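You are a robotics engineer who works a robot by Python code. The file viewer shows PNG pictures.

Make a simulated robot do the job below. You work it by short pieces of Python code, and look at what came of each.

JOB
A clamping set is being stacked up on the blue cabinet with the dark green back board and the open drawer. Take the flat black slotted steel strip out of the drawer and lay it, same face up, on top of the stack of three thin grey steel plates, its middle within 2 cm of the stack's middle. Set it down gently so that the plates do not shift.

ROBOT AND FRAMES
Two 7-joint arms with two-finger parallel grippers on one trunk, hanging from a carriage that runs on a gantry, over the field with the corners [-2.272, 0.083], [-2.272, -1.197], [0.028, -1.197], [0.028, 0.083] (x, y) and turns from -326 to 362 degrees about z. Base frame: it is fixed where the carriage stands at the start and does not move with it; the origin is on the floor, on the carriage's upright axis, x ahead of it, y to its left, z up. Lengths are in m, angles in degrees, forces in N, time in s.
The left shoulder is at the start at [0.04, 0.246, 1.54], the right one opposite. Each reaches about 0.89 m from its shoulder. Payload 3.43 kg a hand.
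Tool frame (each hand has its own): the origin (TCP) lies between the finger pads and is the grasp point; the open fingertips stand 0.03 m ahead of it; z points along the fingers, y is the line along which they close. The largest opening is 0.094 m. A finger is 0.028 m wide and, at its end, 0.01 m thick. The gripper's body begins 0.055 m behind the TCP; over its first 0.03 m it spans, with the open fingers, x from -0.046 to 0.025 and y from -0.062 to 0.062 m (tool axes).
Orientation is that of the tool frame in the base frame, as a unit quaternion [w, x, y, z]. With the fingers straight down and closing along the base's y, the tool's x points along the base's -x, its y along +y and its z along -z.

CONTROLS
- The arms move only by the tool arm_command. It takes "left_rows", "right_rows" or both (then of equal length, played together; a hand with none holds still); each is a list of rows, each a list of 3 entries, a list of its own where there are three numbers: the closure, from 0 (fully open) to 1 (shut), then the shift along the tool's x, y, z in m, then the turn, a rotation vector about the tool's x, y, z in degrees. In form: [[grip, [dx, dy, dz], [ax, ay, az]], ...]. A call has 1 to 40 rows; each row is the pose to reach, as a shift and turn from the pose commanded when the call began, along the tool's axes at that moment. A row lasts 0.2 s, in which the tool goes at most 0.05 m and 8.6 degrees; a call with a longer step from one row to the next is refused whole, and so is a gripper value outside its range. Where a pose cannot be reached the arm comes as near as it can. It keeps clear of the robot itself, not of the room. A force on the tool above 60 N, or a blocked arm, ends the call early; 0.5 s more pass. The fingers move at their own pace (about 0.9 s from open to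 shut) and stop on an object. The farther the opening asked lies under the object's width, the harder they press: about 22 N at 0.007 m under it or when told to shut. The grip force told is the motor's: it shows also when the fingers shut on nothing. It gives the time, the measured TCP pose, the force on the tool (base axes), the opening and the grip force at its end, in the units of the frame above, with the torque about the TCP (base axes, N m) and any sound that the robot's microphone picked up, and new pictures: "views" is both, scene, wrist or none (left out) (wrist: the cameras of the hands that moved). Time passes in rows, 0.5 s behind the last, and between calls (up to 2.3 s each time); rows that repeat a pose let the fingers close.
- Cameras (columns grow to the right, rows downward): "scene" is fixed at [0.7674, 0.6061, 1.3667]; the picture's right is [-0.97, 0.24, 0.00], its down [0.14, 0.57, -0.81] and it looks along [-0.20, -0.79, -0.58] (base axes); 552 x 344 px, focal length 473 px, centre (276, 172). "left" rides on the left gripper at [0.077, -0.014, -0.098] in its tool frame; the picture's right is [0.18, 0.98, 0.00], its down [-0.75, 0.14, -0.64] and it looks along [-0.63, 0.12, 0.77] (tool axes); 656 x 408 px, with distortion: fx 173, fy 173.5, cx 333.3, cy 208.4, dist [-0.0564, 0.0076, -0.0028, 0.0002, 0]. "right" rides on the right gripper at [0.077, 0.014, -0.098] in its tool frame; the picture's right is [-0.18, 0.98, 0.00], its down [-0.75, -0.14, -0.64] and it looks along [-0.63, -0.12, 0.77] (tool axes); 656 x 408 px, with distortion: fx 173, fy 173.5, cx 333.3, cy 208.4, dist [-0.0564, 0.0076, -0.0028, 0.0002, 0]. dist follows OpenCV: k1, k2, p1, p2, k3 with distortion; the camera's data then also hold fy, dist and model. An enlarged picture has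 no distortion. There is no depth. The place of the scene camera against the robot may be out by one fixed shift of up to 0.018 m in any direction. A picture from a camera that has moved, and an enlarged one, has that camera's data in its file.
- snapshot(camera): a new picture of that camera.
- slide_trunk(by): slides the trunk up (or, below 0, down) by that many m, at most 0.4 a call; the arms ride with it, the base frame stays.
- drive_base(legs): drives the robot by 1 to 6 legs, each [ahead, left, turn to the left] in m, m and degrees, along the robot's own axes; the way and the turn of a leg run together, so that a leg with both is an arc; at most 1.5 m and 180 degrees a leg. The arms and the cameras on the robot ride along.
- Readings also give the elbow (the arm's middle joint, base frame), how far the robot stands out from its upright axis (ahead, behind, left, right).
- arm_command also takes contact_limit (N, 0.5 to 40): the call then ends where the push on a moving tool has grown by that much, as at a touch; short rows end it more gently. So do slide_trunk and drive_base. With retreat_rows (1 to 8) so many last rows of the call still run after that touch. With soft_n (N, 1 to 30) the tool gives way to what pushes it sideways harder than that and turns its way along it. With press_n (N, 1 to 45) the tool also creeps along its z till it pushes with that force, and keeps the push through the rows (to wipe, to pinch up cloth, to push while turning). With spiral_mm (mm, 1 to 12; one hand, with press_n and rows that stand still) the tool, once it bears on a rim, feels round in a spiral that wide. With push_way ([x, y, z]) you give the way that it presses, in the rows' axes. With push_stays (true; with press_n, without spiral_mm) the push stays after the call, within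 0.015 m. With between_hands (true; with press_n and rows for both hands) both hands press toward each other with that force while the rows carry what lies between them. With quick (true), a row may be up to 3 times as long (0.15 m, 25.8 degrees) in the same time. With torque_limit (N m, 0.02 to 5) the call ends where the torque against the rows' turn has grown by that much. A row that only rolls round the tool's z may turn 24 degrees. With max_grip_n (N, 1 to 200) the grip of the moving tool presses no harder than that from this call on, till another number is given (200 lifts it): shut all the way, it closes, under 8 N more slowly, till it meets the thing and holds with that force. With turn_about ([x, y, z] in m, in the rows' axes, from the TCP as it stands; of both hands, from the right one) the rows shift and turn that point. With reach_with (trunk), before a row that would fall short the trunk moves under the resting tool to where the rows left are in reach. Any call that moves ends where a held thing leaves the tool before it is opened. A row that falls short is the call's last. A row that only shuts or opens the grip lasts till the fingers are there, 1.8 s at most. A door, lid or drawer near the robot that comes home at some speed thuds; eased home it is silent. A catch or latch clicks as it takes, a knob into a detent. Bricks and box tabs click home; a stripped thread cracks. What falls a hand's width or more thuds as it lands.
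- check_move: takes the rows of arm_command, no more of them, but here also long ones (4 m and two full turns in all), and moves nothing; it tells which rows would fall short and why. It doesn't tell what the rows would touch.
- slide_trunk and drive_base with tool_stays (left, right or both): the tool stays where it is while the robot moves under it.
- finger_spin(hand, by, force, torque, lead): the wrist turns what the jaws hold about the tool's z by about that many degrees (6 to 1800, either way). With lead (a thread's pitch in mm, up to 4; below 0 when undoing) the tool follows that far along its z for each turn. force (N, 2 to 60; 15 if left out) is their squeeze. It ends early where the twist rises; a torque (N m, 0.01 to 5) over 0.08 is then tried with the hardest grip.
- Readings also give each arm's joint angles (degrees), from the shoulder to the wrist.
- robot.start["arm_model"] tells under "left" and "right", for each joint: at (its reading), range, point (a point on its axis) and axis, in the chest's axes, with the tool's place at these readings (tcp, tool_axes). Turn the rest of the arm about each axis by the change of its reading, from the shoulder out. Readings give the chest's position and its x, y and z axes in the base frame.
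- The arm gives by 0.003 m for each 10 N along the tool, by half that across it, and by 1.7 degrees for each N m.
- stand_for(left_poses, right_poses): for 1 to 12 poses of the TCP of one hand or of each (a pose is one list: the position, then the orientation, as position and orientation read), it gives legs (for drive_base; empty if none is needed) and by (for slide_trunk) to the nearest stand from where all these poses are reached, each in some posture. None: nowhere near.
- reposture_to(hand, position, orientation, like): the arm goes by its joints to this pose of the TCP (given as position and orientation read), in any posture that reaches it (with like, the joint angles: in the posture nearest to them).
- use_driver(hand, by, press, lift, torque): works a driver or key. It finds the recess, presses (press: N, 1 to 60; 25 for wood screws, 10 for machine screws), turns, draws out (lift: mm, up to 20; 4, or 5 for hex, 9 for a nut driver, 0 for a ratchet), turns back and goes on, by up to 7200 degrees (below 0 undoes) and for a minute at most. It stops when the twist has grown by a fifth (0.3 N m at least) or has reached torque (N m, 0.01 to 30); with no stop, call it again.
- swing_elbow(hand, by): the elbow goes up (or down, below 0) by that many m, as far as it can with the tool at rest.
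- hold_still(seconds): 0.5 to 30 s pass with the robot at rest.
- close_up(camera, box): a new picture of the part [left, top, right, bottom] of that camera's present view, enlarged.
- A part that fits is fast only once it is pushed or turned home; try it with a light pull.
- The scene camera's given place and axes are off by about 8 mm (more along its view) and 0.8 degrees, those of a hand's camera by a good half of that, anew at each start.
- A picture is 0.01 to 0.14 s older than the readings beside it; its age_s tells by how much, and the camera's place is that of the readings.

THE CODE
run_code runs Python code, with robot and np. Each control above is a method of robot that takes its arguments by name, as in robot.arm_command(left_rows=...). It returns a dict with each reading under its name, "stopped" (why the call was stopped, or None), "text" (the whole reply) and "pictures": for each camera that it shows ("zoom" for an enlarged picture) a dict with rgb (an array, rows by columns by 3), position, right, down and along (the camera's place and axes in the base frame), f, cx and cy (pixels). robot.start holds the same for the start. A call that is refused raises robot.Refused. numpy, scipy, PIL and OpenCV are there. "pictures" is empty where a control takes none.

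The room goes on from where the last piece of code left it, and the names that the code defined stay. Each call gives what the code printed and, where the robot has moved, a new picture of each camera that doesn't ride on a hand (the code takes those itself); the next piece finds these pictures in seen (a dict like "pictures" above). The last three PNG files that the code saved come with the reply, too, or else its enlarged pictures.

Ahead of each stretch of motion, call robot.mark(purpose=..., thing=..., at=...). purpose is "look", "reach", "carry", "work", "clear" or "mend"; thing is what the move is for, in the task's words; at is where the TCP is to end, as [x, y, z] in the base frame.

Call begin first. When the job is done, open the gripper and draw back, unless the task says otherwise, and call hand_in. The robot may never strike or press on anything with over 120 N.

Request:
begin()

```text
The code runs in /workdir/runs/start0.
t: 0.0
left_position: [0.4204, 0.1929, 1.054]
left_orientation: [0.001, 0.0, 1.0, 0.0]
left_contact_force: [0.4, -0.4, -0.2]
left_ft_torque: [-0.02, 0.0, 0.0]
left_width: 0.0939
left_grip_force: 0.1
left_joint angles: [-0.8, 1.4, -10.1, 102.9, 5.9, -101.9, 4.3]
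left_elbow: [0.0643, 0.2497, 1.2032]
right_position: [0.5316, -0.1469, 1.0912]
right_orientation: [0.001, 0.001, 1.0, -0.001]
right_contact_force: [-0.4, -0.4, 0.0]
right_ft_torque: [0.04, 0.0, 0.03]
right_width: 0.0943
right_grip_force: 0.0
right_joint angles: [19.2, -3.4, -11.7, 83.6, 2.8, -103.0, 9.5]
right_elbow: [0.1765, -0.22, 1.2319]
trunk travel left (down, up): [-0.693, 0.088]
robot x, y, heading: [-0.002, 0.0, 0.2]
stands out: [0.577, 0.094, 0.307, 0.307]
chest position: [-0.0, -0.0005, 1.5402]
chest axes: [[1.0, 0.0, 0.0], [0.0, 1.0, 0.0], [0.0, 0.0, 1.0]]
at 0 s; pictures: scene
```

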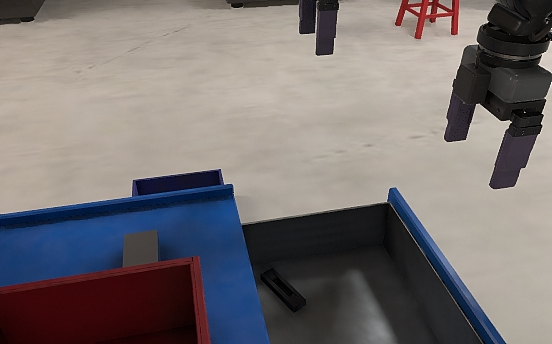

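```python
from PIL import Image
import json
print({k:v for k,v in robot.start.items() if k not in('pictures','text')})
P={}
for c in ['scene','left','right']:
    r=robot.snapshot(camera=c)
    p=r['pictures'][c]; P[c]=p
    print(c,{k:v for k,v in p.items() if k!='rgb'})
    im=Image.fromarray(p['rgb']); im=im.resize((im.width*2,im.height*2),Image.LANCZOS); im.save(c+'.png')
```

```text
{'stopped': None, 't': 0.0, 'left_position': [0.4204, 0.1929, 1.054], 'left_orientation': [0.001, 0.0, 1.0, 0.0], 'left_contact_force': [0.4, -0.4, -0.2], 'left_ft_torque': [-0.02, 0.0, 0.0], 'left_width': 0.0939, 'left_grip_force': 0.1, 'left_joint angles': [-0.8, 1.4, -10.1, 102.9, 5.9, -101.9, 4.3], 'left_elbow': [0.0643, 0.2497, 1.2032], 'right_position': [0.5316, -0.1469, 1.0912], 'right_orientation': [0.001, 0.001, 1.0, -0.001], 'right_contact_force': [-0.4, -0.4, 0.0], 'right_ft_torque': [0.04, 0.0, 0.03], 'right_width': 0.0943, 'right_grip_force': 0.0, 'right_joint angles': [19.2, -3.4, -11.7, 83.6, 2.8, -103.0, 9.5], 'right_elbow': [0.1765, -0.22, 1.2319], 'trunk travel left (down, up)': [-0.693, 0.088], 'robot x, y, heading': [-0.002, 0.0, 0.2], 'stands out': [0.577, 0.094, 0.307, 0.307], 'chest position': [-0.0, -0.0005, 1.5402], 'chest axes': [[1.0, 0.0, 0.0], [0.0, 1.0, 0.0], [0.0, 0.0, 1.0]], 'arm_model': {'left': {'at': [-0.79, 1.38, -10.09, 102.9, 5.93, -101.95, 4.31], 'range': [[-66.0, 170.0], [-23.0, 147.0], [-147.0, 147.0], [2.0, 144.0], [-84.0, 84.0], [-115.0, 115.0], [-172.0, 172.0]], 'point': [[0.04, 0.1732, 0.0], [0.04, 0.2462, 0.0], [0.0386, 0.2486, -0.1016], [0.0661, 0.2489, -0.3392], [0.345, 0.1985, -0.3115], [0.4213, 0.1928, -0.2953], [0.4213, 0.1928, -0.3503]], 'axis': [[0.0, -1.0, 0.0], [0.9999, 0.0, -0.0137], [0.0137, -0.0242, 0.9996], [-0.1755, -0.9842, -0.0214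], [-0.2064, 0.0156, 0.9783], [-0.0752, -0.9972, 0.0], [0.0, 0.0, 1.0]], 'slides': [False, False, False, False, False, False, False], 'tcp': [0.4213, 0.1928, -0.4853], 'tool_axes': [[-1.0, 0.0001, 0.0], [0.0001, 1.0, 0.0], [0.0, 0.0, -1.0]]}, 'right': {'at': [19.17, -3.44, -11.69, 83.55, 2.78, -103.02, 9.46], 'range': [[-66.0, 170.0], [-23.0, 147.0], [-147.0, 147.0], [2.0, 144.0], [-84.0, 84.0], [-115.0, 115.0], [-172.0, 172.0]], 'point': [[0.04, -0.1732, 0.0], [0.04, -0.2462, 0.0], [0.0733, -0.2401, -0.0958], [0.1798, -0.2195, -0.309], [0.4562, -0.1595, -0.2758], [0.5313, -0.147, -0.2582], [0.5313, -0.147, -0.3132]], 'axis': [[0.0, -1.0, 0.0], [-0.9446, 0.0, -0.3283], [0.3278, 0.0601, -0.9429], [0.2107, -0.9775, 0.011], [0.2222, 0.037, -0.9743], [0.1643, -0.9864, 0.0], [0.0, 0.0, -1.0]], 'slides': [False, False, False, False, False, False, False], 'tcp': [0.5313, -0.147, -0.4482], 'tool_axes': [[-1.0, 0.0001, 0.0], [0.0001, 1.0, 0.0], [0.0, 0.0, -1.0]]}}}
scene {'position': array([0.7674, 0.6061, 1.3667]), 'right': array([-0.9699,  0.2434,  0.    ]), 'down': array([ 0.142 ,  0.5659, -0.8121]), 'along': array([-0.1976, -0.7877, -0.5835]), 'f': 472.6, 'cx': 276.0, 'cy': 172.0, 'age_s': 0.041}
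left {'position': array([0.3459, 0.1775, 1.1515]), 'right': array([-1.836e-01,  9.830e-01,  7.000e-04]), 'down': array([0.7531, 0.1402, 0.6428]), 'along': array([ 0.6318,  0.1186, -0.7661]), 'f': 173.0, 'cx': 333.3, 'cy': 208.4, 'fy': 173.5, 'dist': array([-0.0564,  0.0076, -0.0028,  0.0002,  0.    ]), 'model': 'radial', 'age_s': 0.038}
right {'position': array([ 0.4535, -0.1332,  1.1892]), 'right': array([ 1.841e-01,  9.829e-01, -3.000e-04]), 'down': array([ 0.7532, -0.1409,  0.6426]), 'along': array([ 0.6315, -0.1186, -0.7662]), 'f': 173.0, 'cx': 333.3, 'cy': 208.4, 'fy': 173.5, 'dist': array([-0.0564,  0.0076, -0.0028,  0.0002,  0.    ]), 'model': 'radial', 'age_s': 0.051}
at 0 s; pictures: scene.png, left.png, right.png
```

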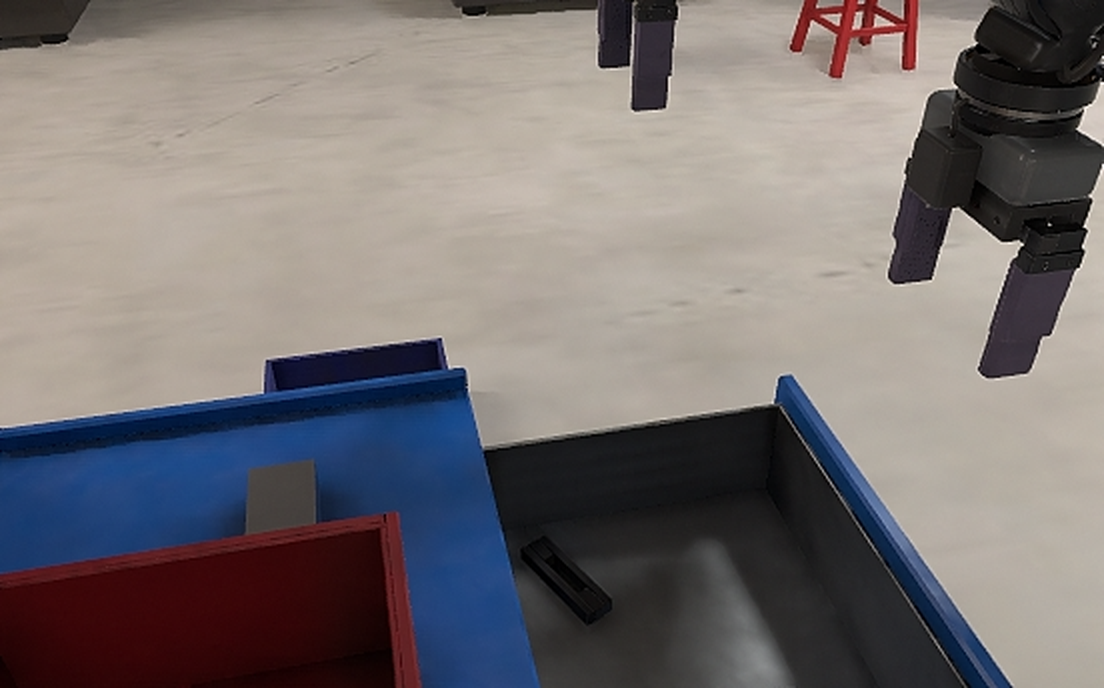

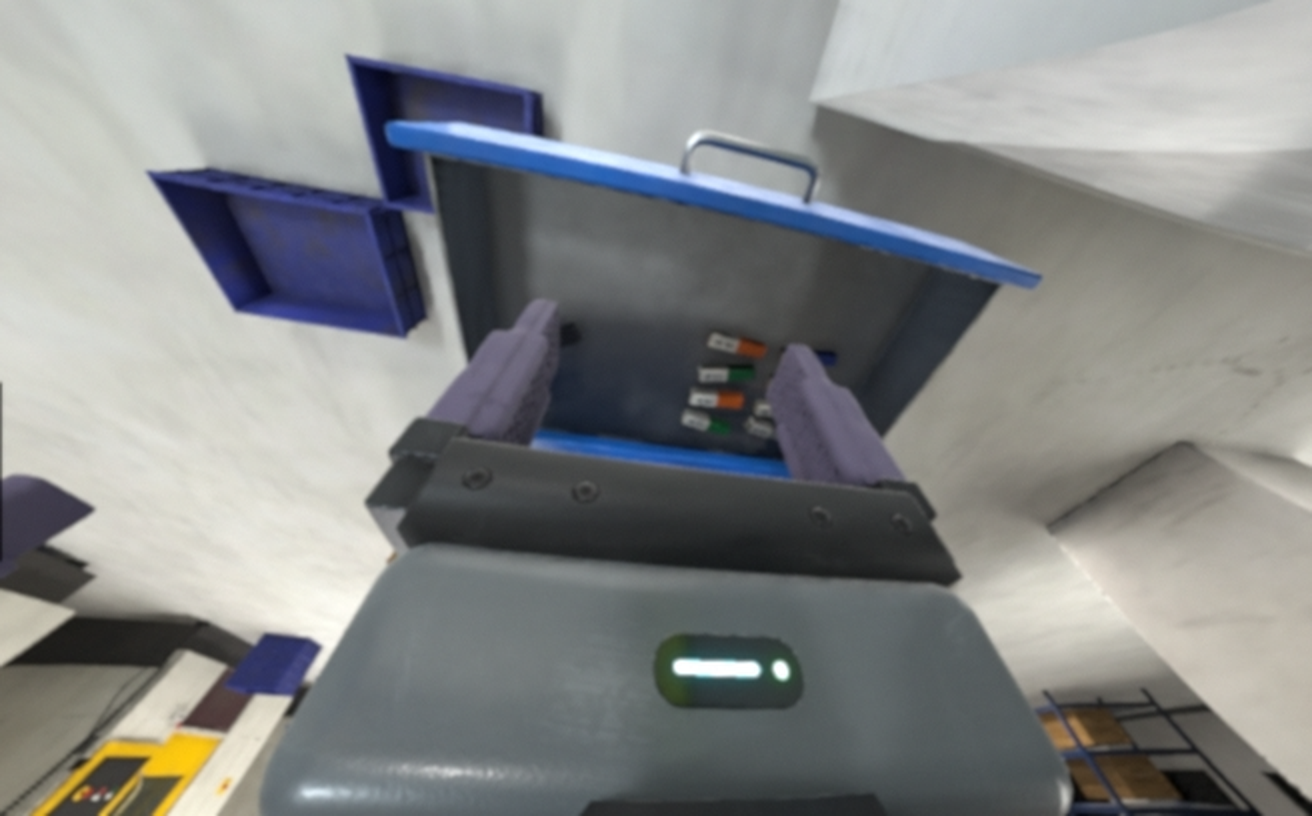

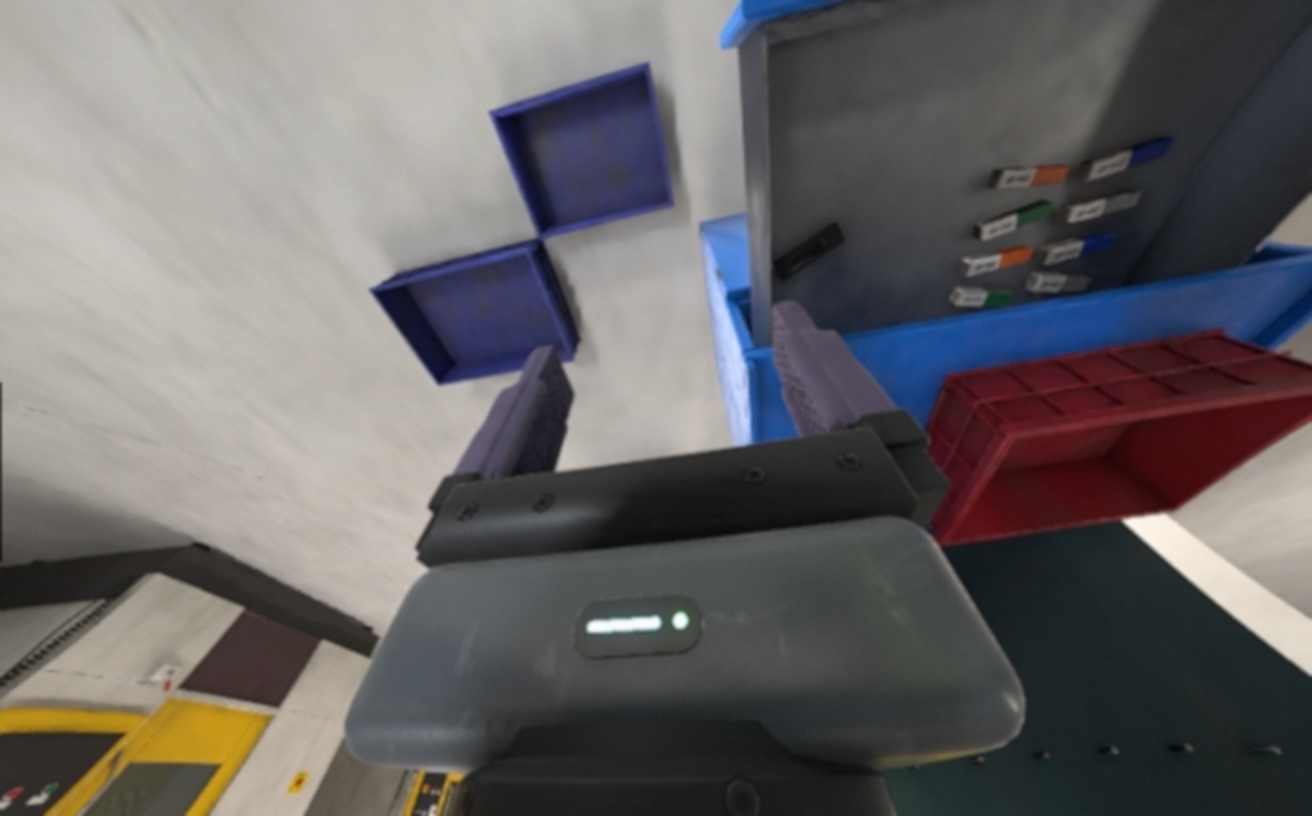

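```python
Z={}
def zoom(cam,box,name,gain=1):
    r=robot.close_up(camera=cam,box=box)
    p=r['pictures']['zoom']; Z[name]=p
    print(name,p['rgb'].shape,{k:v for k,v in p.items() if k!='rgb'})
    a=p['rgb'].astype(float)/255
    im=Image.fromarray((a**(1/gain)*255).astype(np.uint8)); im=im.resize((im.width*2,im.height*2),Image.LANCZOS); im.save(name+'.png')
    return p
zoom('scene',[235,255,335,325],'s1',1.8)
zoom('scene',[90,215,190,285],'s2',1.2)
zoom('right',[365,95,445,155],'r1',1.8)
```

```text
s1 (344, 552, 3) {'position': array([0.7674, 0.6061, 1.3667]), 'right': array([-0.9699,  0.2434,  0.    ]), 'down': array([ 0.142 ,  0.5659, -0.8121]), 'along': array([-0.1976, -0.7877, -0.5835]), 'f': 2322.3, 'cx': 231.8, 'cy': -407.9, 'age_s': 0.041}
s2 (344, 552, 3) {'position': array([0.7674, 0.6061, 1.3667]), 'right': array([-0.9699,  0.2434,  0.    ]), 'down': array([ 0.142 ,  0.5659, -0.8121]), 'along': array([-0.1976, -0.7877, -0.5835]), 'f': 2322.3, 'cx': 944.3, 'cy': -211.3, 'age_s': 0.041}
r1 (412, 656, 3) {'position': array([ 0.4535, -0.1332,  1.1892]), 'right': array([ 1.841e-01,  9.829e-01, -3.000e-04]), 'down': array([ 0.7532, -0.1409,  0.6426]), 'along': array([ 0.6315, -0.1186, -0.7662]), 'f': 1111.8, 'cx': -148.7, 'cy': 754.9, 'age_s': 0.051}
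at 0 s; pictures: s1.png, s2.png, r1.png
```

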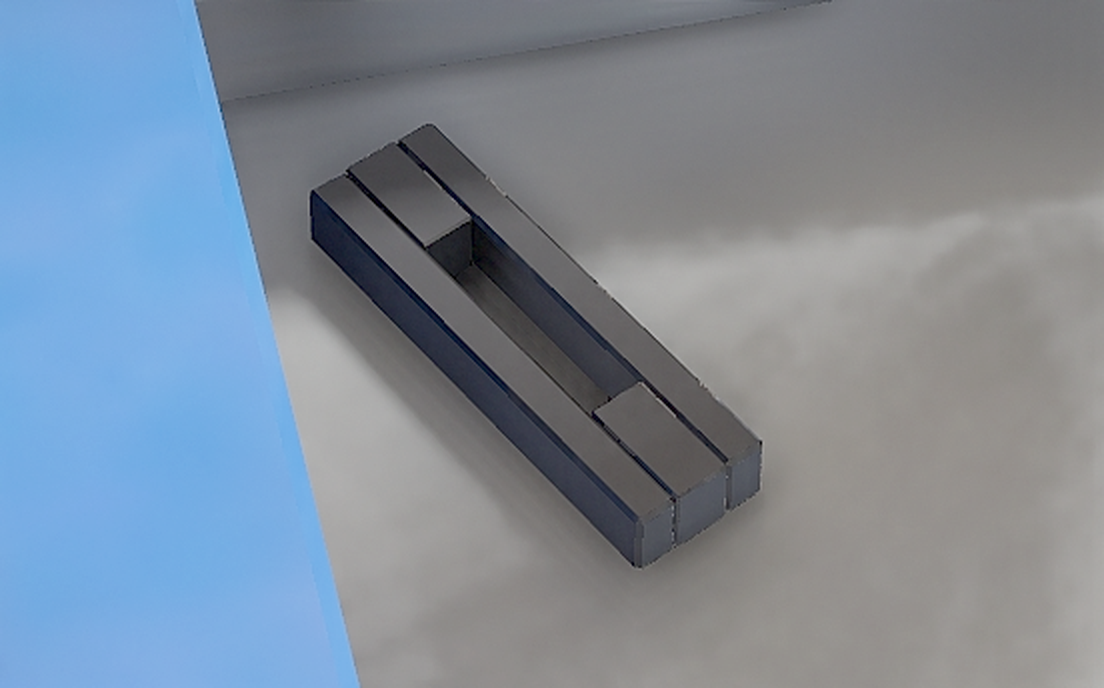

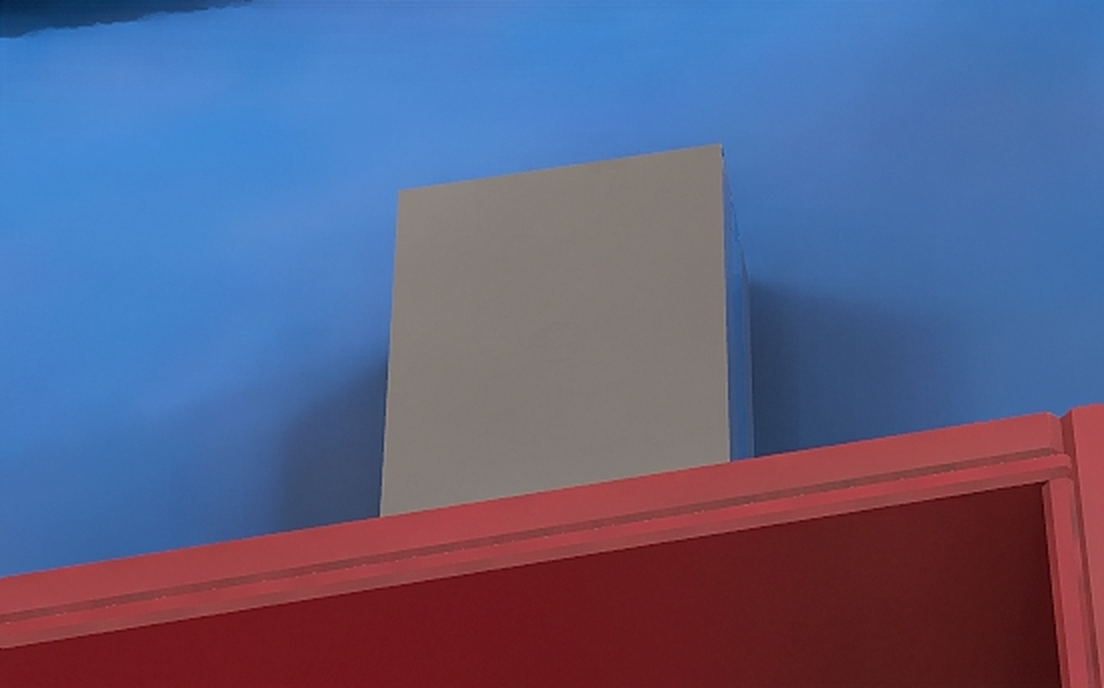

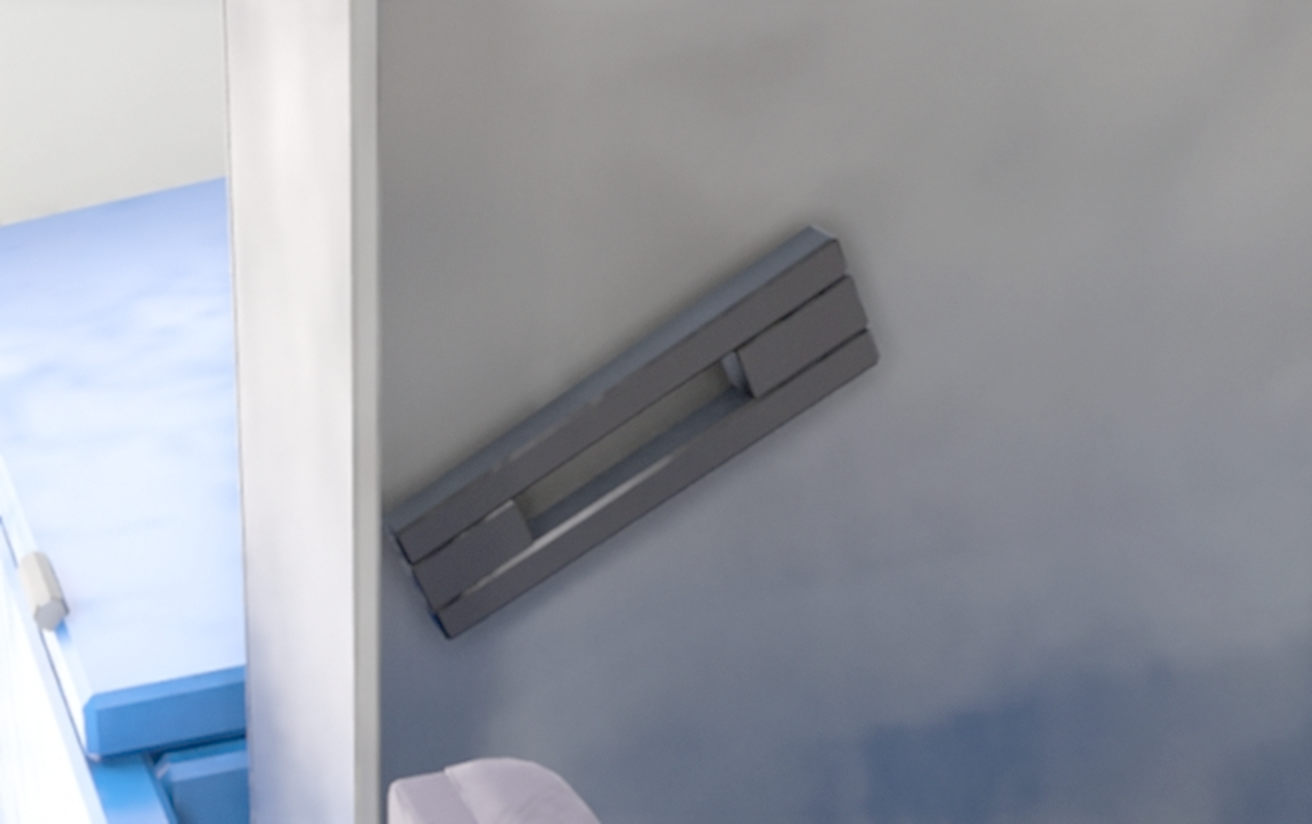

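```python
import cv2
def ray(p,u,v,s=2):
    u=(u+0.5)/s-0.5; v=(v+0.5)/s-0.5
    if 'dist' in p and p.get('dist') is not None:
        K=np.array([[p['f'],0,p['cx']],[0,p.get('fy',p['f']),p['cy']],[0,0,1]])
        x,y=cv2.undistortPointsIter(np.array([[[u,v]]],float),K,np.array(p['dist'],float),None,None,(3,100,1e-9))[0,0]
    else:
        x=(u-p['cx'])/p['f']; y=(v-p['cy'])/p['f']
    d=np.array(p['right'])*x+np.array(p['down'])*y+np.array(p['along'])
    return np.array(p['position']),d/np.linalg.norm(d)
def tri(*rs):
    A=np.zeros((3,3));b=np.zeros(3)
    for o,d in rs:
        M=np.eye(3)-np.outer(d,d);A+=M;b+=M@o
    X=np.linalg.solve(A,b)
    return X.round(4),[round(float(np.linalg.norm(np.cross(X-o,d))),4) for o,d in rs]
def atz(r,z):
    o,d=r; return (o+d*(z-o[2])/d[2]).round(4)
S=[(312,192),(431,124),(762,440),(640,520)];R=[(450,638),(397,533),(836,238),(879,360)]
C=[]
for s,r in zip(S,R):
    X=tri(ray(Z['s1'],*s),ray(Z['r1'],*r));print(X);C.append(X[0])
C=np.array(C);print(C.mean(0),[np.linalg.norm(C[i]-C[(i+1)%4]) for i in range(4)])
zoom('left',[255,140,325,190],'l1',1.8)
zoom('right',[330,0,490,120],'r2',1.3)
zoom('right',[340,140,520,280],'r3',1.3)
```

```text
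(array([0.6482, 0.    , 0.6844]), [0.0026, 0.0026])
(array([ 0.6225, -0.0116,  0.6847]), [0.0034, 0.0034])
(array([0.5818, 0.0757, 0.6811]), [0.0039, 0.0039])
(array([0.6076, 0.0874, 0.6806]), [0.0031, 0.0031])
[0.615025 0.037875 0.6827  ] [np.float64(0.028198226894611603), np.float64(0.09638848478941874), np.float64(0.02833337254899251), np.float64(0.09644459549399334)]
l1 (412, 656, 3) {'position': array([0.3459, 0.1775, 1.1515]), 'right': array([-1.836e-01,  9.830e-01,  7.000e-04]), 'down': array([0.7531, 0.1402, 0.6428]), 'along': array([ 0.6318,  0.1186, -0.7661]), 'f': 1399.1, 'cx': 684.1, 'cy': 559.8, 'age_s': 0.038}
r2 (412, 656, 3) {'position': array([ 0.4535, -0.1332,  1.1892]), 'right': array([ 1.841e-01,  9.829e-01, -3.000e-04]), 'down': array([ 0.7532, -0.1409,  0.6426]), 'along': array([ 0.6315, -0.1186, -0.7662]), 'f': 517.4, 'cx': 76.3, 'cy': 677.9, 'age_s': 0.051}
r3 (412, 656, 3) {'position': array([ 0.4535, -0.1332,  1.1892]), 'right': array([ 1.841e-01,  9.829e-01, -3.000e-04]), 'down': array([ 0.7532, -0.1409,  0.6426]), 'along': array([ 0.6315, -0.1186, -0.7662]), 'f': 475.4, 'cx': 42.6, 'cy': 198.1, 'age_s': 0.051}
at 0 s; pictures: l1.png, r2.png, r3.png
```

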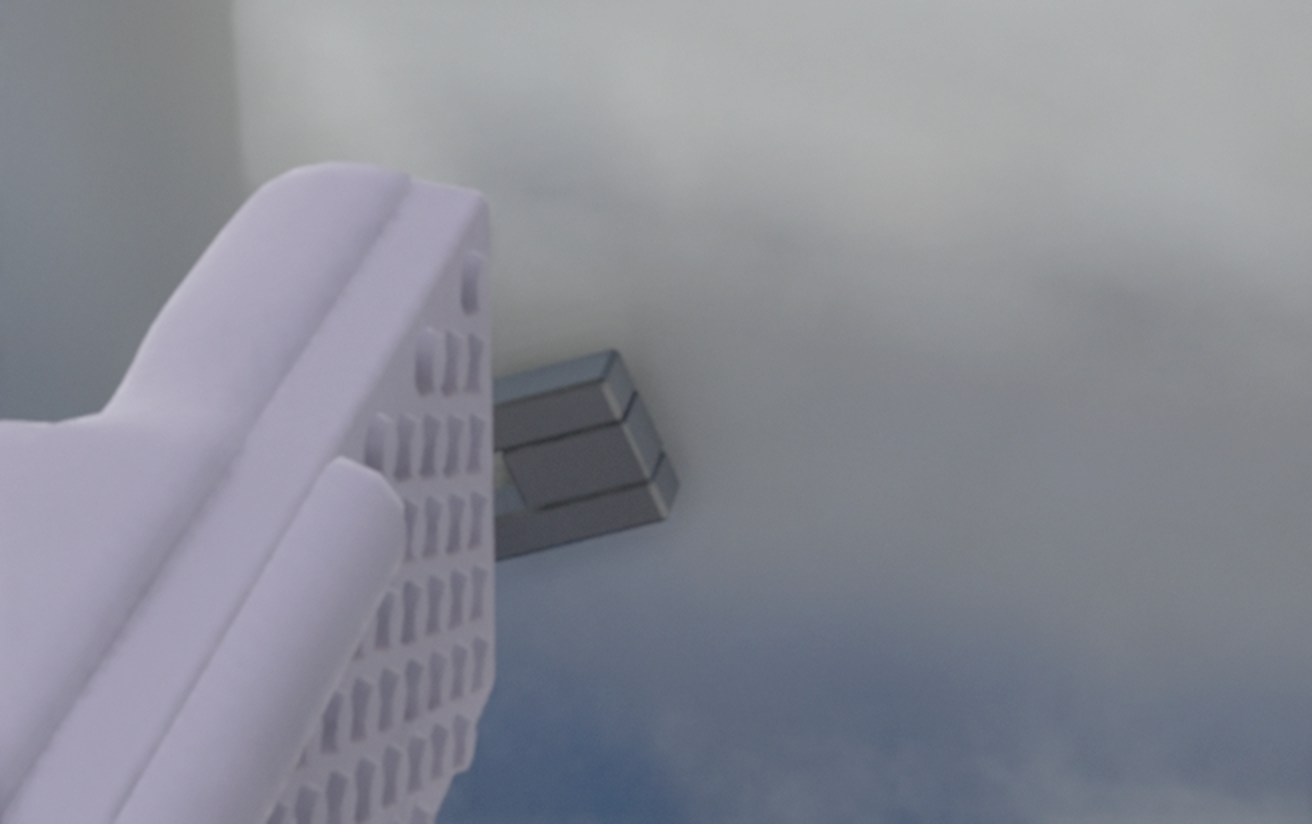

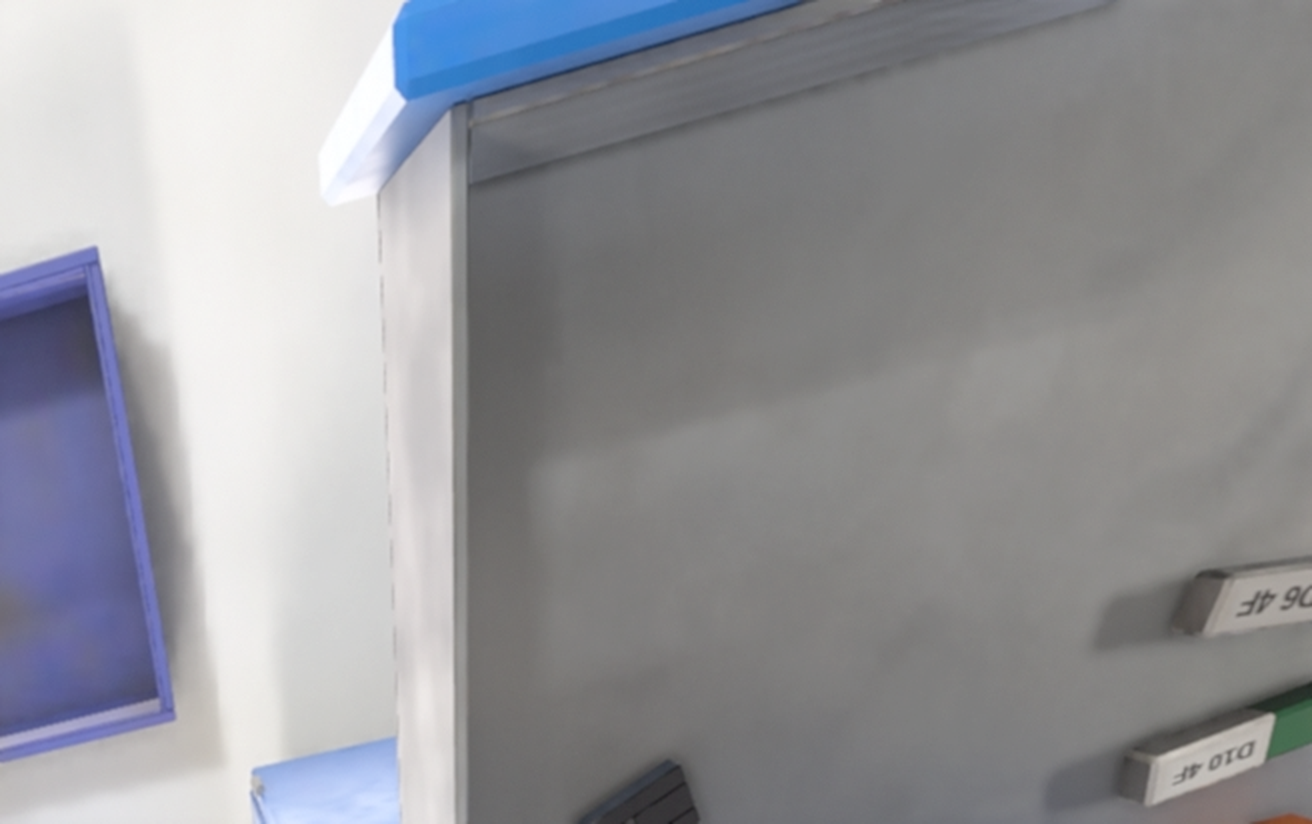

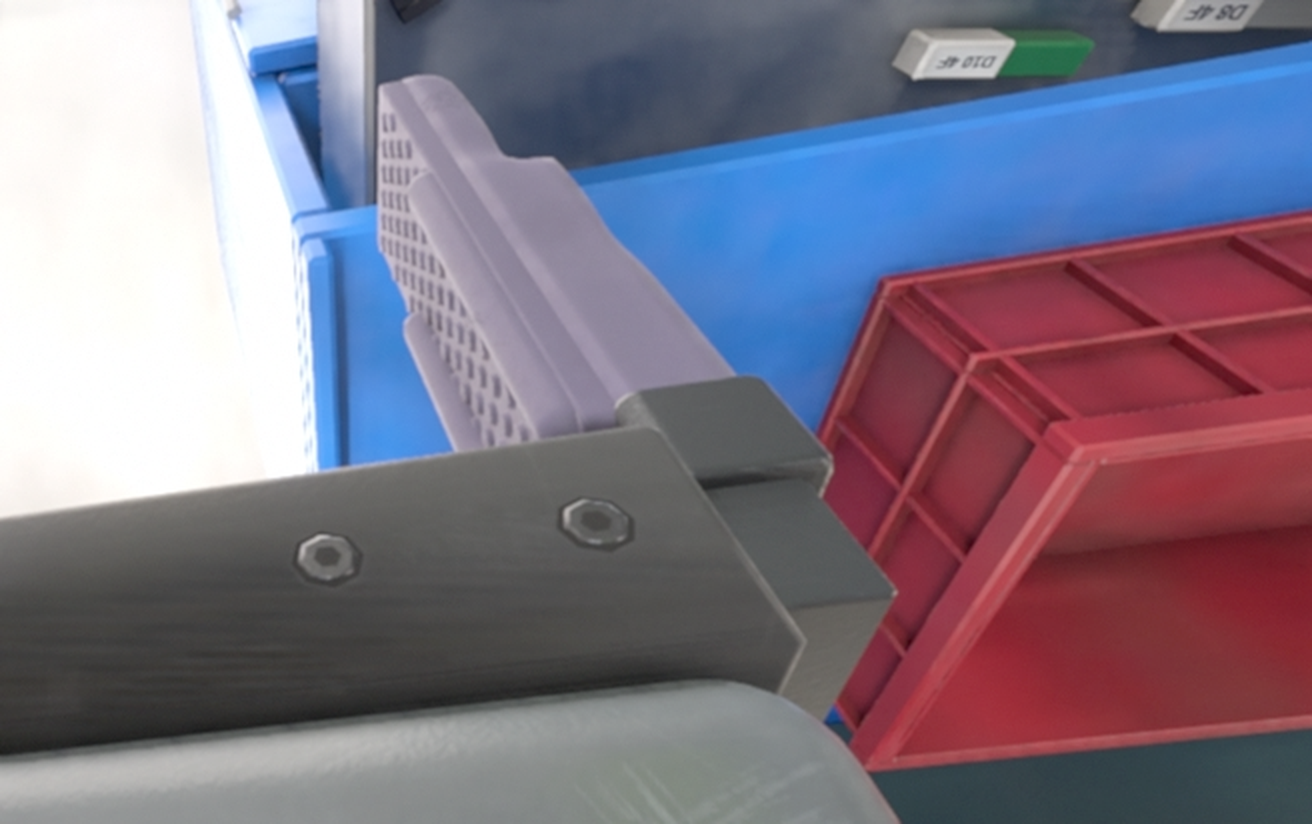

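```python
print(tri(ray(Z['l1'],602,380),ray(Z['r1'],*R[2])),tri(ray(Z['l1'],666,519),ray(Z['r1'],*R[3])))
print(tri(ray(Z['l1'],602,380),ray(Z['s1'],*S[2])),tri(ray(Z['l1'],666,519),ray(Z['s1'],*S[3])))
print(tri(ray(Z['l1'],602,380),ray(Z['s1'],*S[2]),ray(Z['r1'],*R[2])))
zoom('scene',[110,160,290,280],'s3',1.3)
zoom('scene',[330,170,470,260],'s4',1.5)
```

```text
(array([0.591 , 0.0801, 0.6702]), [0.003, 0.003]) (array([0.6168, 0.0923, 0.6706]), [0.0033, 0.0033])
(array([0.5819, 0.086 , 0.6931]), [0.0006, 0.0006]) (array([0.6078, 0.0973, 0.6922]), [0.0003, 0.0003])
(array([0.5839, 0.0791, 0.683 ]), [0.0057, 0.0049, 0.0055])
s3 (344, 552, 3) {'position': array([0.7674, 0.6061, 1.3667]), 'right': array([-0.9699,  0.2434,  0.    ]), 'down': array([ 0.142 ,  0.5659, -0.8121]), 'along': array([-0.1976, -0.7877, -0.5835]), 'f': 1354.7, 'cx': 493.9, 'cy': 34.4, 'age_s': 0.041}
s4 (344, 552, 3) {'position': array([0.7674, 0.6061, 1.3667]), 'right': array([-0.9699,  0.2434,  0.    ]), 'down': array([ 0.142 ,  0.5659, -0.8121]), 'along': array([-0.1976, -0.7877, -0.5835]), 'f': 1806.3, 'cx': -198.0, 'cy': 7.6, 'age_s': 0.041}
at 0 s; pictures: s3.png, s4.png
```

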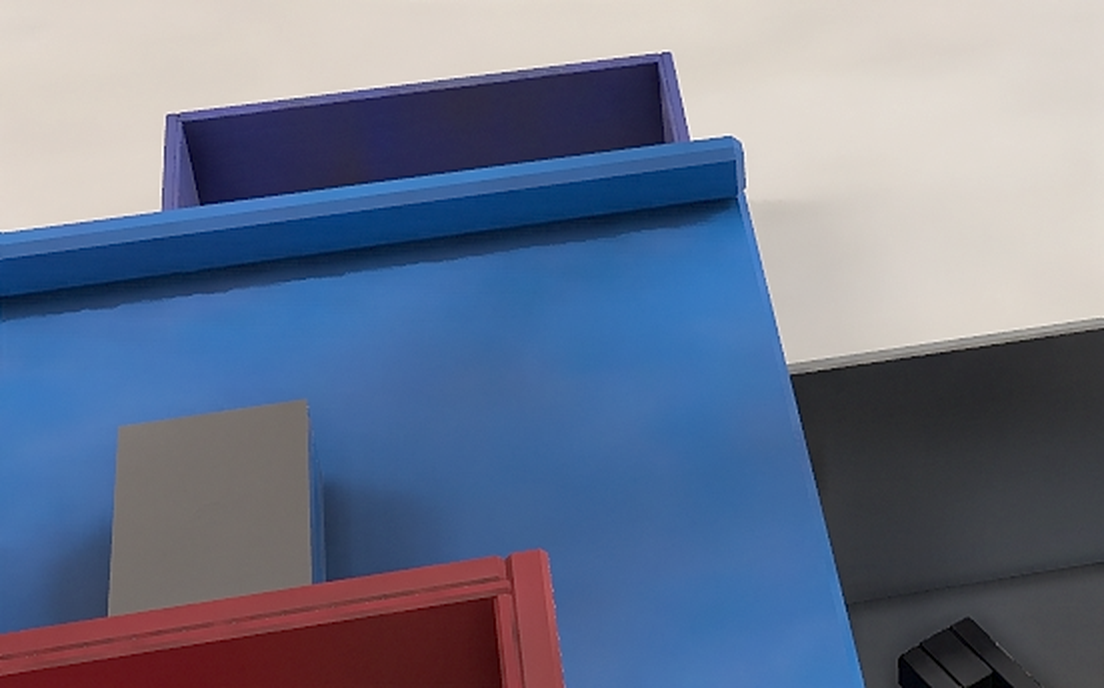

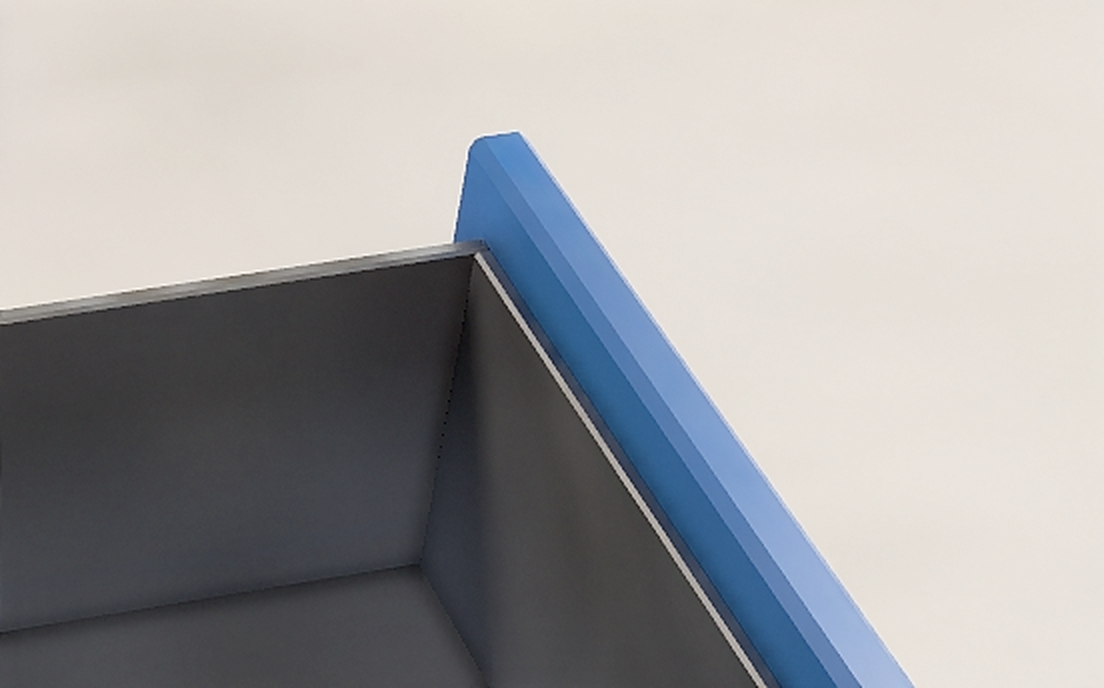

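```python
print('drawer top corner',tri(ray(Z['s4'],474,254),ray(Z['r2'],469,124)))
print('drawer top corner L',tri(ray(Z['s4'],474,254),ray(P['left'],433,157)))
print('front panel corner',tri(ray(Z['s4'],476,140),ray(Z['r2'],402,70)))
print('lip top front',tri(ray(Z['s3'],733,142),ray(Z['r3'],318,250)))
print('crate top corner',tri(ray(Z['s3'],545,550),ray(Z['r3'],1052,425)))
zf=0.67
print('floor corner',atz(ray(Z['s4'],421,565),zf),atz(ray(Z['s4'],0,632),zf),atz(ray(Z['s1'],222,100),zf),atz(ray(Z['s1'],830,0),zf))
for z in (0.76,0.78,0.8): print('wall top',z,atz(ray(Z['s4'],474,254),z),atz(ray(Z['s3'],792,374),z),atz(ray(Z['r2'],469,124),z),atz(ray(Z['r3'],375,200),z))
for z in (0.84,0.86,0.88,0.9): 
    print('edge',z,atz(ray(Z['s3'],742,195),z),atz(ray(Z['s3'],860,686),z),atz(ray(Z['r3'],330,228),z),atz(ray(Z['r3'],590,185),z),atz(ray(Z['r3'],1310,55),z))
    print(' plate',[atz(ray(Z['s2'],*q),z+0.02) for q in [(399,191),(721,144),(730,461),(381,516)]])
# thickness
o,d=ray(Z['s1'],640,567); D=atz(ray(Z['s1'],640,520),0.683); t=np.linalg.norm((D-o)[:2])/np.linalg.norm(d[:2]); print((o+t*d),D)
```

```text
drawer top corner (array([ 0.3878, -0.0352,  0.7774]), [0.01, 0.01])
drawer top corner L (array([ 0.3921, -0.0123,  0.7992]), [0.0018, 0.0018])
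front panel corner (array([ 0.3795, -0.0561,  0.7969]), [0.0092, 0.0092])
lip top front (array([ 0.6779, -0.077 ,  0.8455]), [0.0018, 0.0018])
crate top corner (array([0.7545, 0.1729, 0.9283]), [0.0059, 0.0059])
floor corner [ 0.3779 -0.0311  0.67  ] [ 0.4977 -0.0351  0.67  ] [ 0.6558 -0.0394  0.67  ] [ 0.5284 -0.036   0.67  ]
wall top 0.76 [ 0.3658 -0.0527  0.76  ] [ 0.6673 -0.0607  0.76  ] [ 0.3949 -0.0353  0.76  ] [ 0.7073 -0.0332  0.76  ]
wall top 0.78 [ 0.3791 -0.031   0.78  ] [ 0.6706 -0.0387  0.78  ] [ 0.3976 -0.0399  0.78  ] [ 0.6955 -0.0378  0.78  ]
wall top 0.8 [ 0.3923 -0.0093  0.8   ] [ 0.6739 -0.0168  0.8   ] [ 0.4003 -0.0444  0.8   ] [ 0.6836 -0.0425  0.8   ]
edge 0.84 [ 0.6802 -0.0583  0.84  ] [0.6856 0.1465 0.84  ] [ 0.6698 -0.0701  0.84  ] [0.6691 0.0335 0.84  ] [0.6628 0.2861 0.84  ]
 plate [array([0.8645, 0.0258, 0.86  ]), array([0.8146, 0.027 , 0.86  ]), array([0.8165, 0.0974, 0.86  ]), array([0.8664, 0.0961, 0.86  ])]
edge 0.86 [ 0.6835 -0.0331  0.86  ] [0.6887 0.164  0.86  ] [ 0.6574 -0.0738  0.86  ] [0.6567 0.0239 0.86  ] [0.6508 0.2621 0.86  ]
 plate [array([0.8606, 0.0487, 0.88  ]), array([0.8128, 0.0499, 0.88  ]), array([0.8145, 0.1175, 0.88  ]), array([0.8625, 0.1162, 0.88  ])]
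edge 0.88 [ 0.6868 -0.0078  0.88  ] [0.6918 0.1814 0.88  ] [ 0.645  -0.0774  0.88  ] [0.6444 0.0144 0.88  ] [0.6388 0.238  0.88  ]
 plate [array([0.8568, 0.0716, 0.9   ]), array([0.8109, 0.0728, 0.9   ]), array([0.8126, 0.1375, 0.9   ]), array([0.8586, 0.1363, 0.9   ])]
edge 0.9 [0.6901 0.0174 0.9   ] [0.6949 0.1989 0.9   ] [ 0.6326 -0.081   0.9   ] [0.632  0.0048 0.9   ] [0.6268 0.214  0.9   ]
 plate [array([0.853 , 0.0945, 0.92  ]), array([0.809 , 0.0956, 0.92  ]), array([0.8107, 0.1576, 0.92  ]), array([0.8546, 0.1565, 0.92  ])]
[0.60519421 0.09089617 0.66981599] [0.6055 0.0908 0.683 ]
at 0 s; pictures: none, as the robot has not moved
```

```python
zoom('scene',[400,0,552,200],'g1',1.8)
zoom('scene',[440,20,552,140],'g2',1.8)
zoom('left',[0,200,120,340],'g3',1.5)
```

```text
g1 (344, 552, 3) {'position': array([0.7674, 0.6061, 1.3667]), 'right': array([-0.9699,  0.2434,  0.    ]), 'down': array([ 0.142 ,  0.5659, -0.8121]), 'along': array([-0.1976, -0.7877, -0.5835]), 'f': 812.8, 'cx': 77.3, 'cy': 295.8, 'age_s': 0.041}
g2 (344, 552, 3) {'position': array([0.7674, 0.6061, 1.3667]), 'right': array([-0.9699,  0.2434,  0.    ]), 'down': array([ 0.142 ,  0.5659, -0.8121]), 'along': array([-0.1976, -0.7877, -0.5835]), 'f': 1354.7, 'cx': -239.2, 'cy': 435.7, 'age_s': 0.041}
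g3 (412, 656, 3) {'position': array([0.3459, 0.1775, 1.1515]), 'right': array([-1.836e-01,  9.830e-01,  7.000e-04]), 'down': array([0.7531, 0.1402, 0.6428]), 'along': array([ 0.6318,  0.1186, -0.7661]), 'f': 451.6, 'cx': 966.1, 'cy': 21.2, 'age_s': 0.038}
at 0 s; pictures: g1.png, g2.png, g3.png
```

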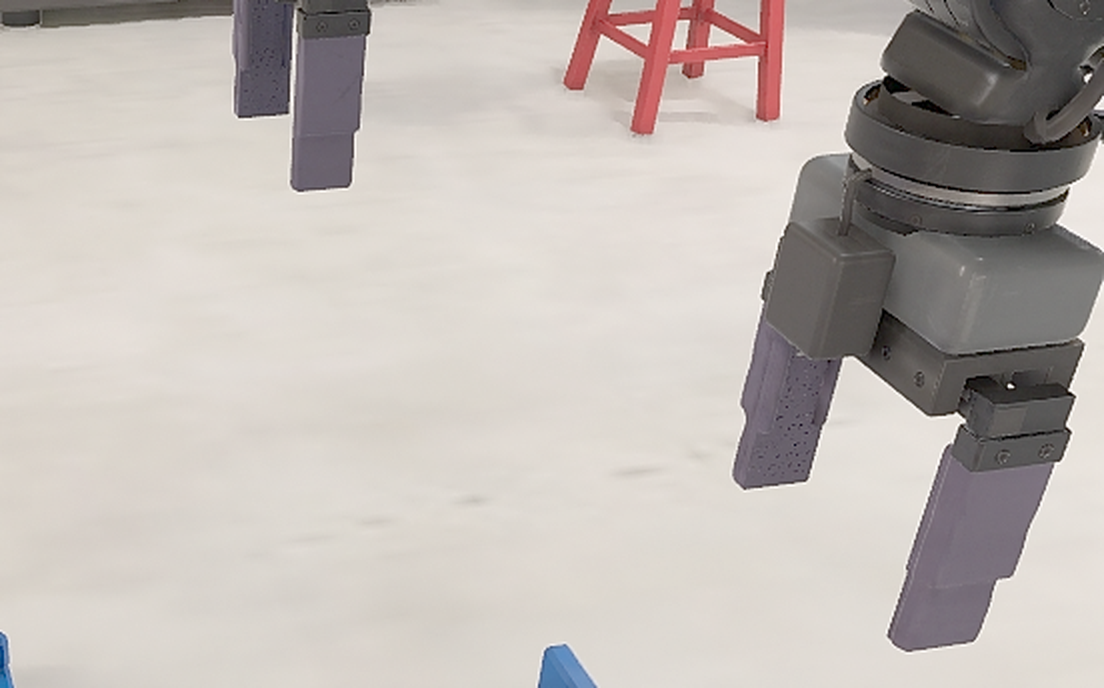

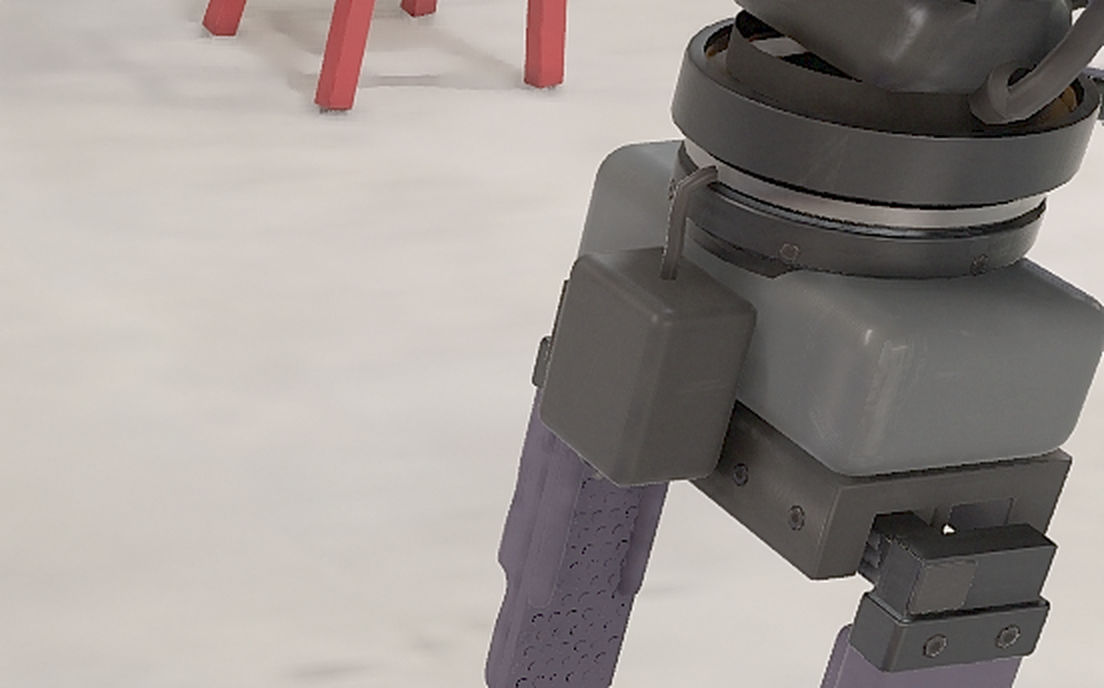

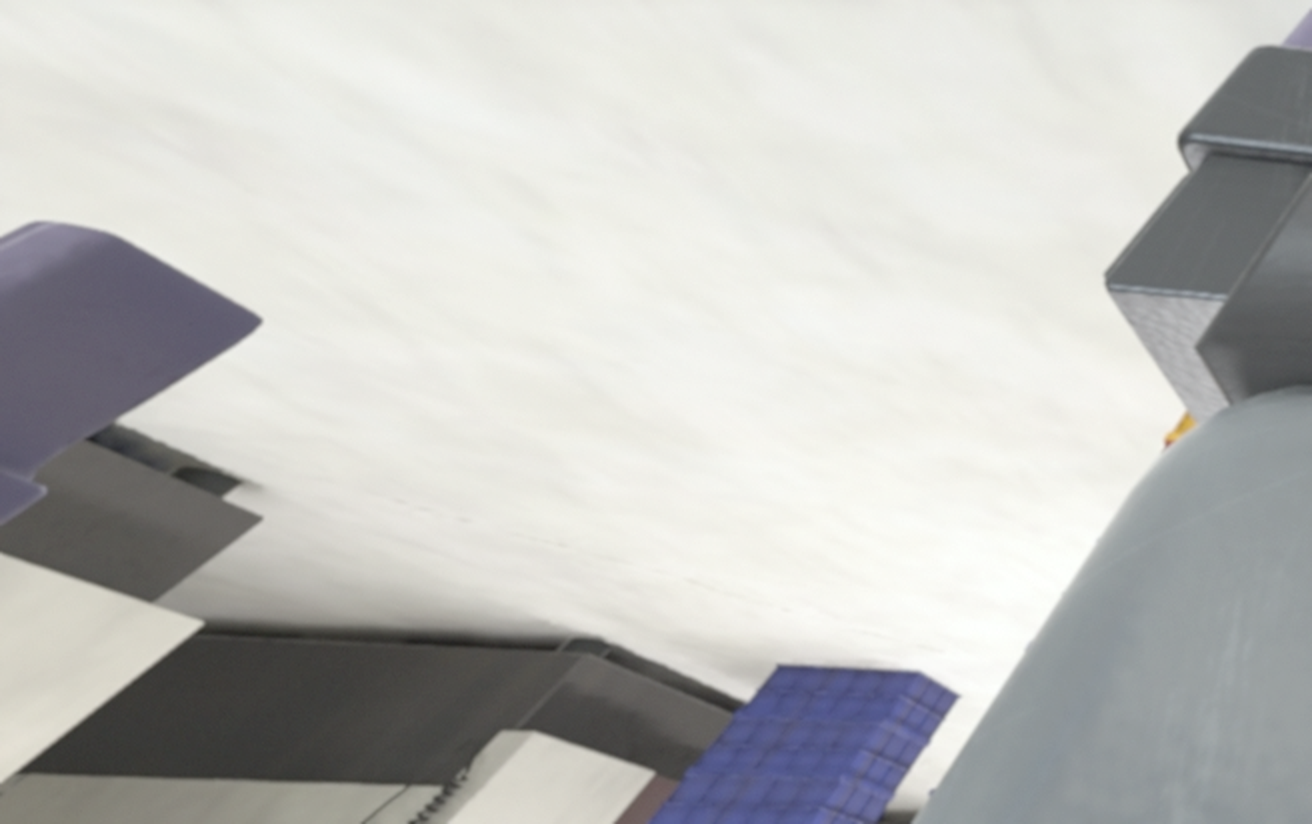

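```python
from scipy.spatial.transform import Rotation as Rot, Slerp
def proj(p,X,s=2):
    v=np.array(X)-p['position']; z=v@p['along']
    return np.array([(p['f']*(v@p['right'])/z+p['cx']+.5)*s-.5,(p['f']*(v@p['down'])/z+p['cy']+.5)*s-.5]).round(1)
L=np.array([0.4204,0.1929,1.054]);Rr=np.array([0.5316,-0.1469,1.0912])
pts=[(L+[.014,.057,-.03],(897,650)),(L+[-.014,.057,-.03],(977,643)),(L+[.014,-.047,-.03],(745,490)),(L+[-.014,-.047,-.03],(807,483)),
(Rr+[.014,.057,-.03],(293,191)),(Rr+[-.014,.057,-.03],(351,187)),(Rr+[.014,-.047,-.03],(238,118)),(Rr+[-.014,-.047,-.03],(289,114))]
for X,u in pts: print(proj(Z['g1'],X),u)
def atx(r,x):
    o,d=r; return (o+d*(x-o[0])/d[0])
for n,u,x in [('grey top',(962,262),.025),('grey bot',(945,352),.025),('grey top -x',(1103,255),-.025),('grey bot -x',(1085,335),-.025),('grey far',(808,160),.025),('rail bot',(930,415),.022),('box top',(840,257),.046),('box bot',(815,358),.046),('box far',(792,223),.046)]:
    print(n,(atx(ray(Z['g1'],*u),L[0]+x)-L).round(3))
# from the left wrist picture: camera-side face x=-0.025 base
for n,u in [('rail',(470,442)),('rail',(895,495)),('rail',(960,578)),('grey',(415,550)),('grey',(965,600)),('grey',(265,790)),('grey',(1070,790))]:
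    print(n,(atx(ray(P['left'],*u),L[0]-0.025)-L).round(3))
```

```text
[858.1 679.7] (897, 650)
[931.1 667.1] (977, 643)
[701. 516.] (745, 490)
[765.8 506.5] (807, 483)
[251.6 218. ] (293, 191)
[307.8 212.4] (351, 187)
[194.  141.7] (238, 118)
[245.2 137.1] (289, 114)
grey top [0.025 0.058 0.122]
grey bot [0.025 0.062 0.096]
grey top -x [-0.025  0.055  0.118]
grey bot -x [-0.025  0.059  0.094]
grey far [ 0.025 -0.02   0.123]
rail bot [0.022 0.06  0.074]
box top [0.046 0.033 0.116]
box bot [0.046 0.034 0.083]
box far [0.046 0.008 0.116]
rail [-0.025 -0.043  0.053]
rail [-0.025  0.044  0.053]
rail [-0.025  0.048  0.071]
grey [-0.025 -0.042  0.074]
grey [-0.025  0.046  0.075]
grey [-0.025 -0.043  0.098]
grey [-0.025  0.044  0.098]
at 0 s; pictures: none, as the robot has not moved
```

```python
def Rtool(yaw,tilt=0):
    a=np.radians(yaw); x=np.array([np.cos(a),np.sin(a),0]); z=np.array([0,0,-1.]); y=np.cross(z,x)
    return Rot.from_matrix(np.c_[x,y,z])*Rot.from_rotvec([0,-np.radians(tilt),0])
def q(R): x,y,z,w=R.as_quat(); return [float(w),float(x),float(y),float(z)]
def Rq(qq): return Rot.from_quat([qq[1],qq[2],qq[3],qq[0]])
poses=[[0.615,0.042,0.70]+q(Rtool(115)),[0.61,0.045,0.93]+q(Rtool(115)),[0.84,0.06,0.93]+q(Rtool(90)),[0.84,0.06,0.87]+q(Rtool(90))]
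r=robot.stand_for(left_poses=poses);print(r['text'])
r=robot.stand_for(right_poses=poses);print(r['text'])
poses2=poses+[[0.87,0.03,0.87]+q(Rtool(90)),[0.87,0.03,0.94]+q(Rtool(90)),[0.615,0.042,0.68]+q(Rtool(115))]
r=robot.stand_for(left_poses=poses2);print(r['text'])
```

```text
legs: [[0.0277, 0.0, 0.0], [0.0, 0.0, -60.0]]
by: -0.4
legs: [[0.0277, 0.0803, 0.0], [0.0, 0.0, 60.0]]
by: -0.4
legs: [[0.0277, 0.0, 0.0], [0.0, 0.0, -60.0]]
by: -0.4
at 0 s; pictures: scene
```

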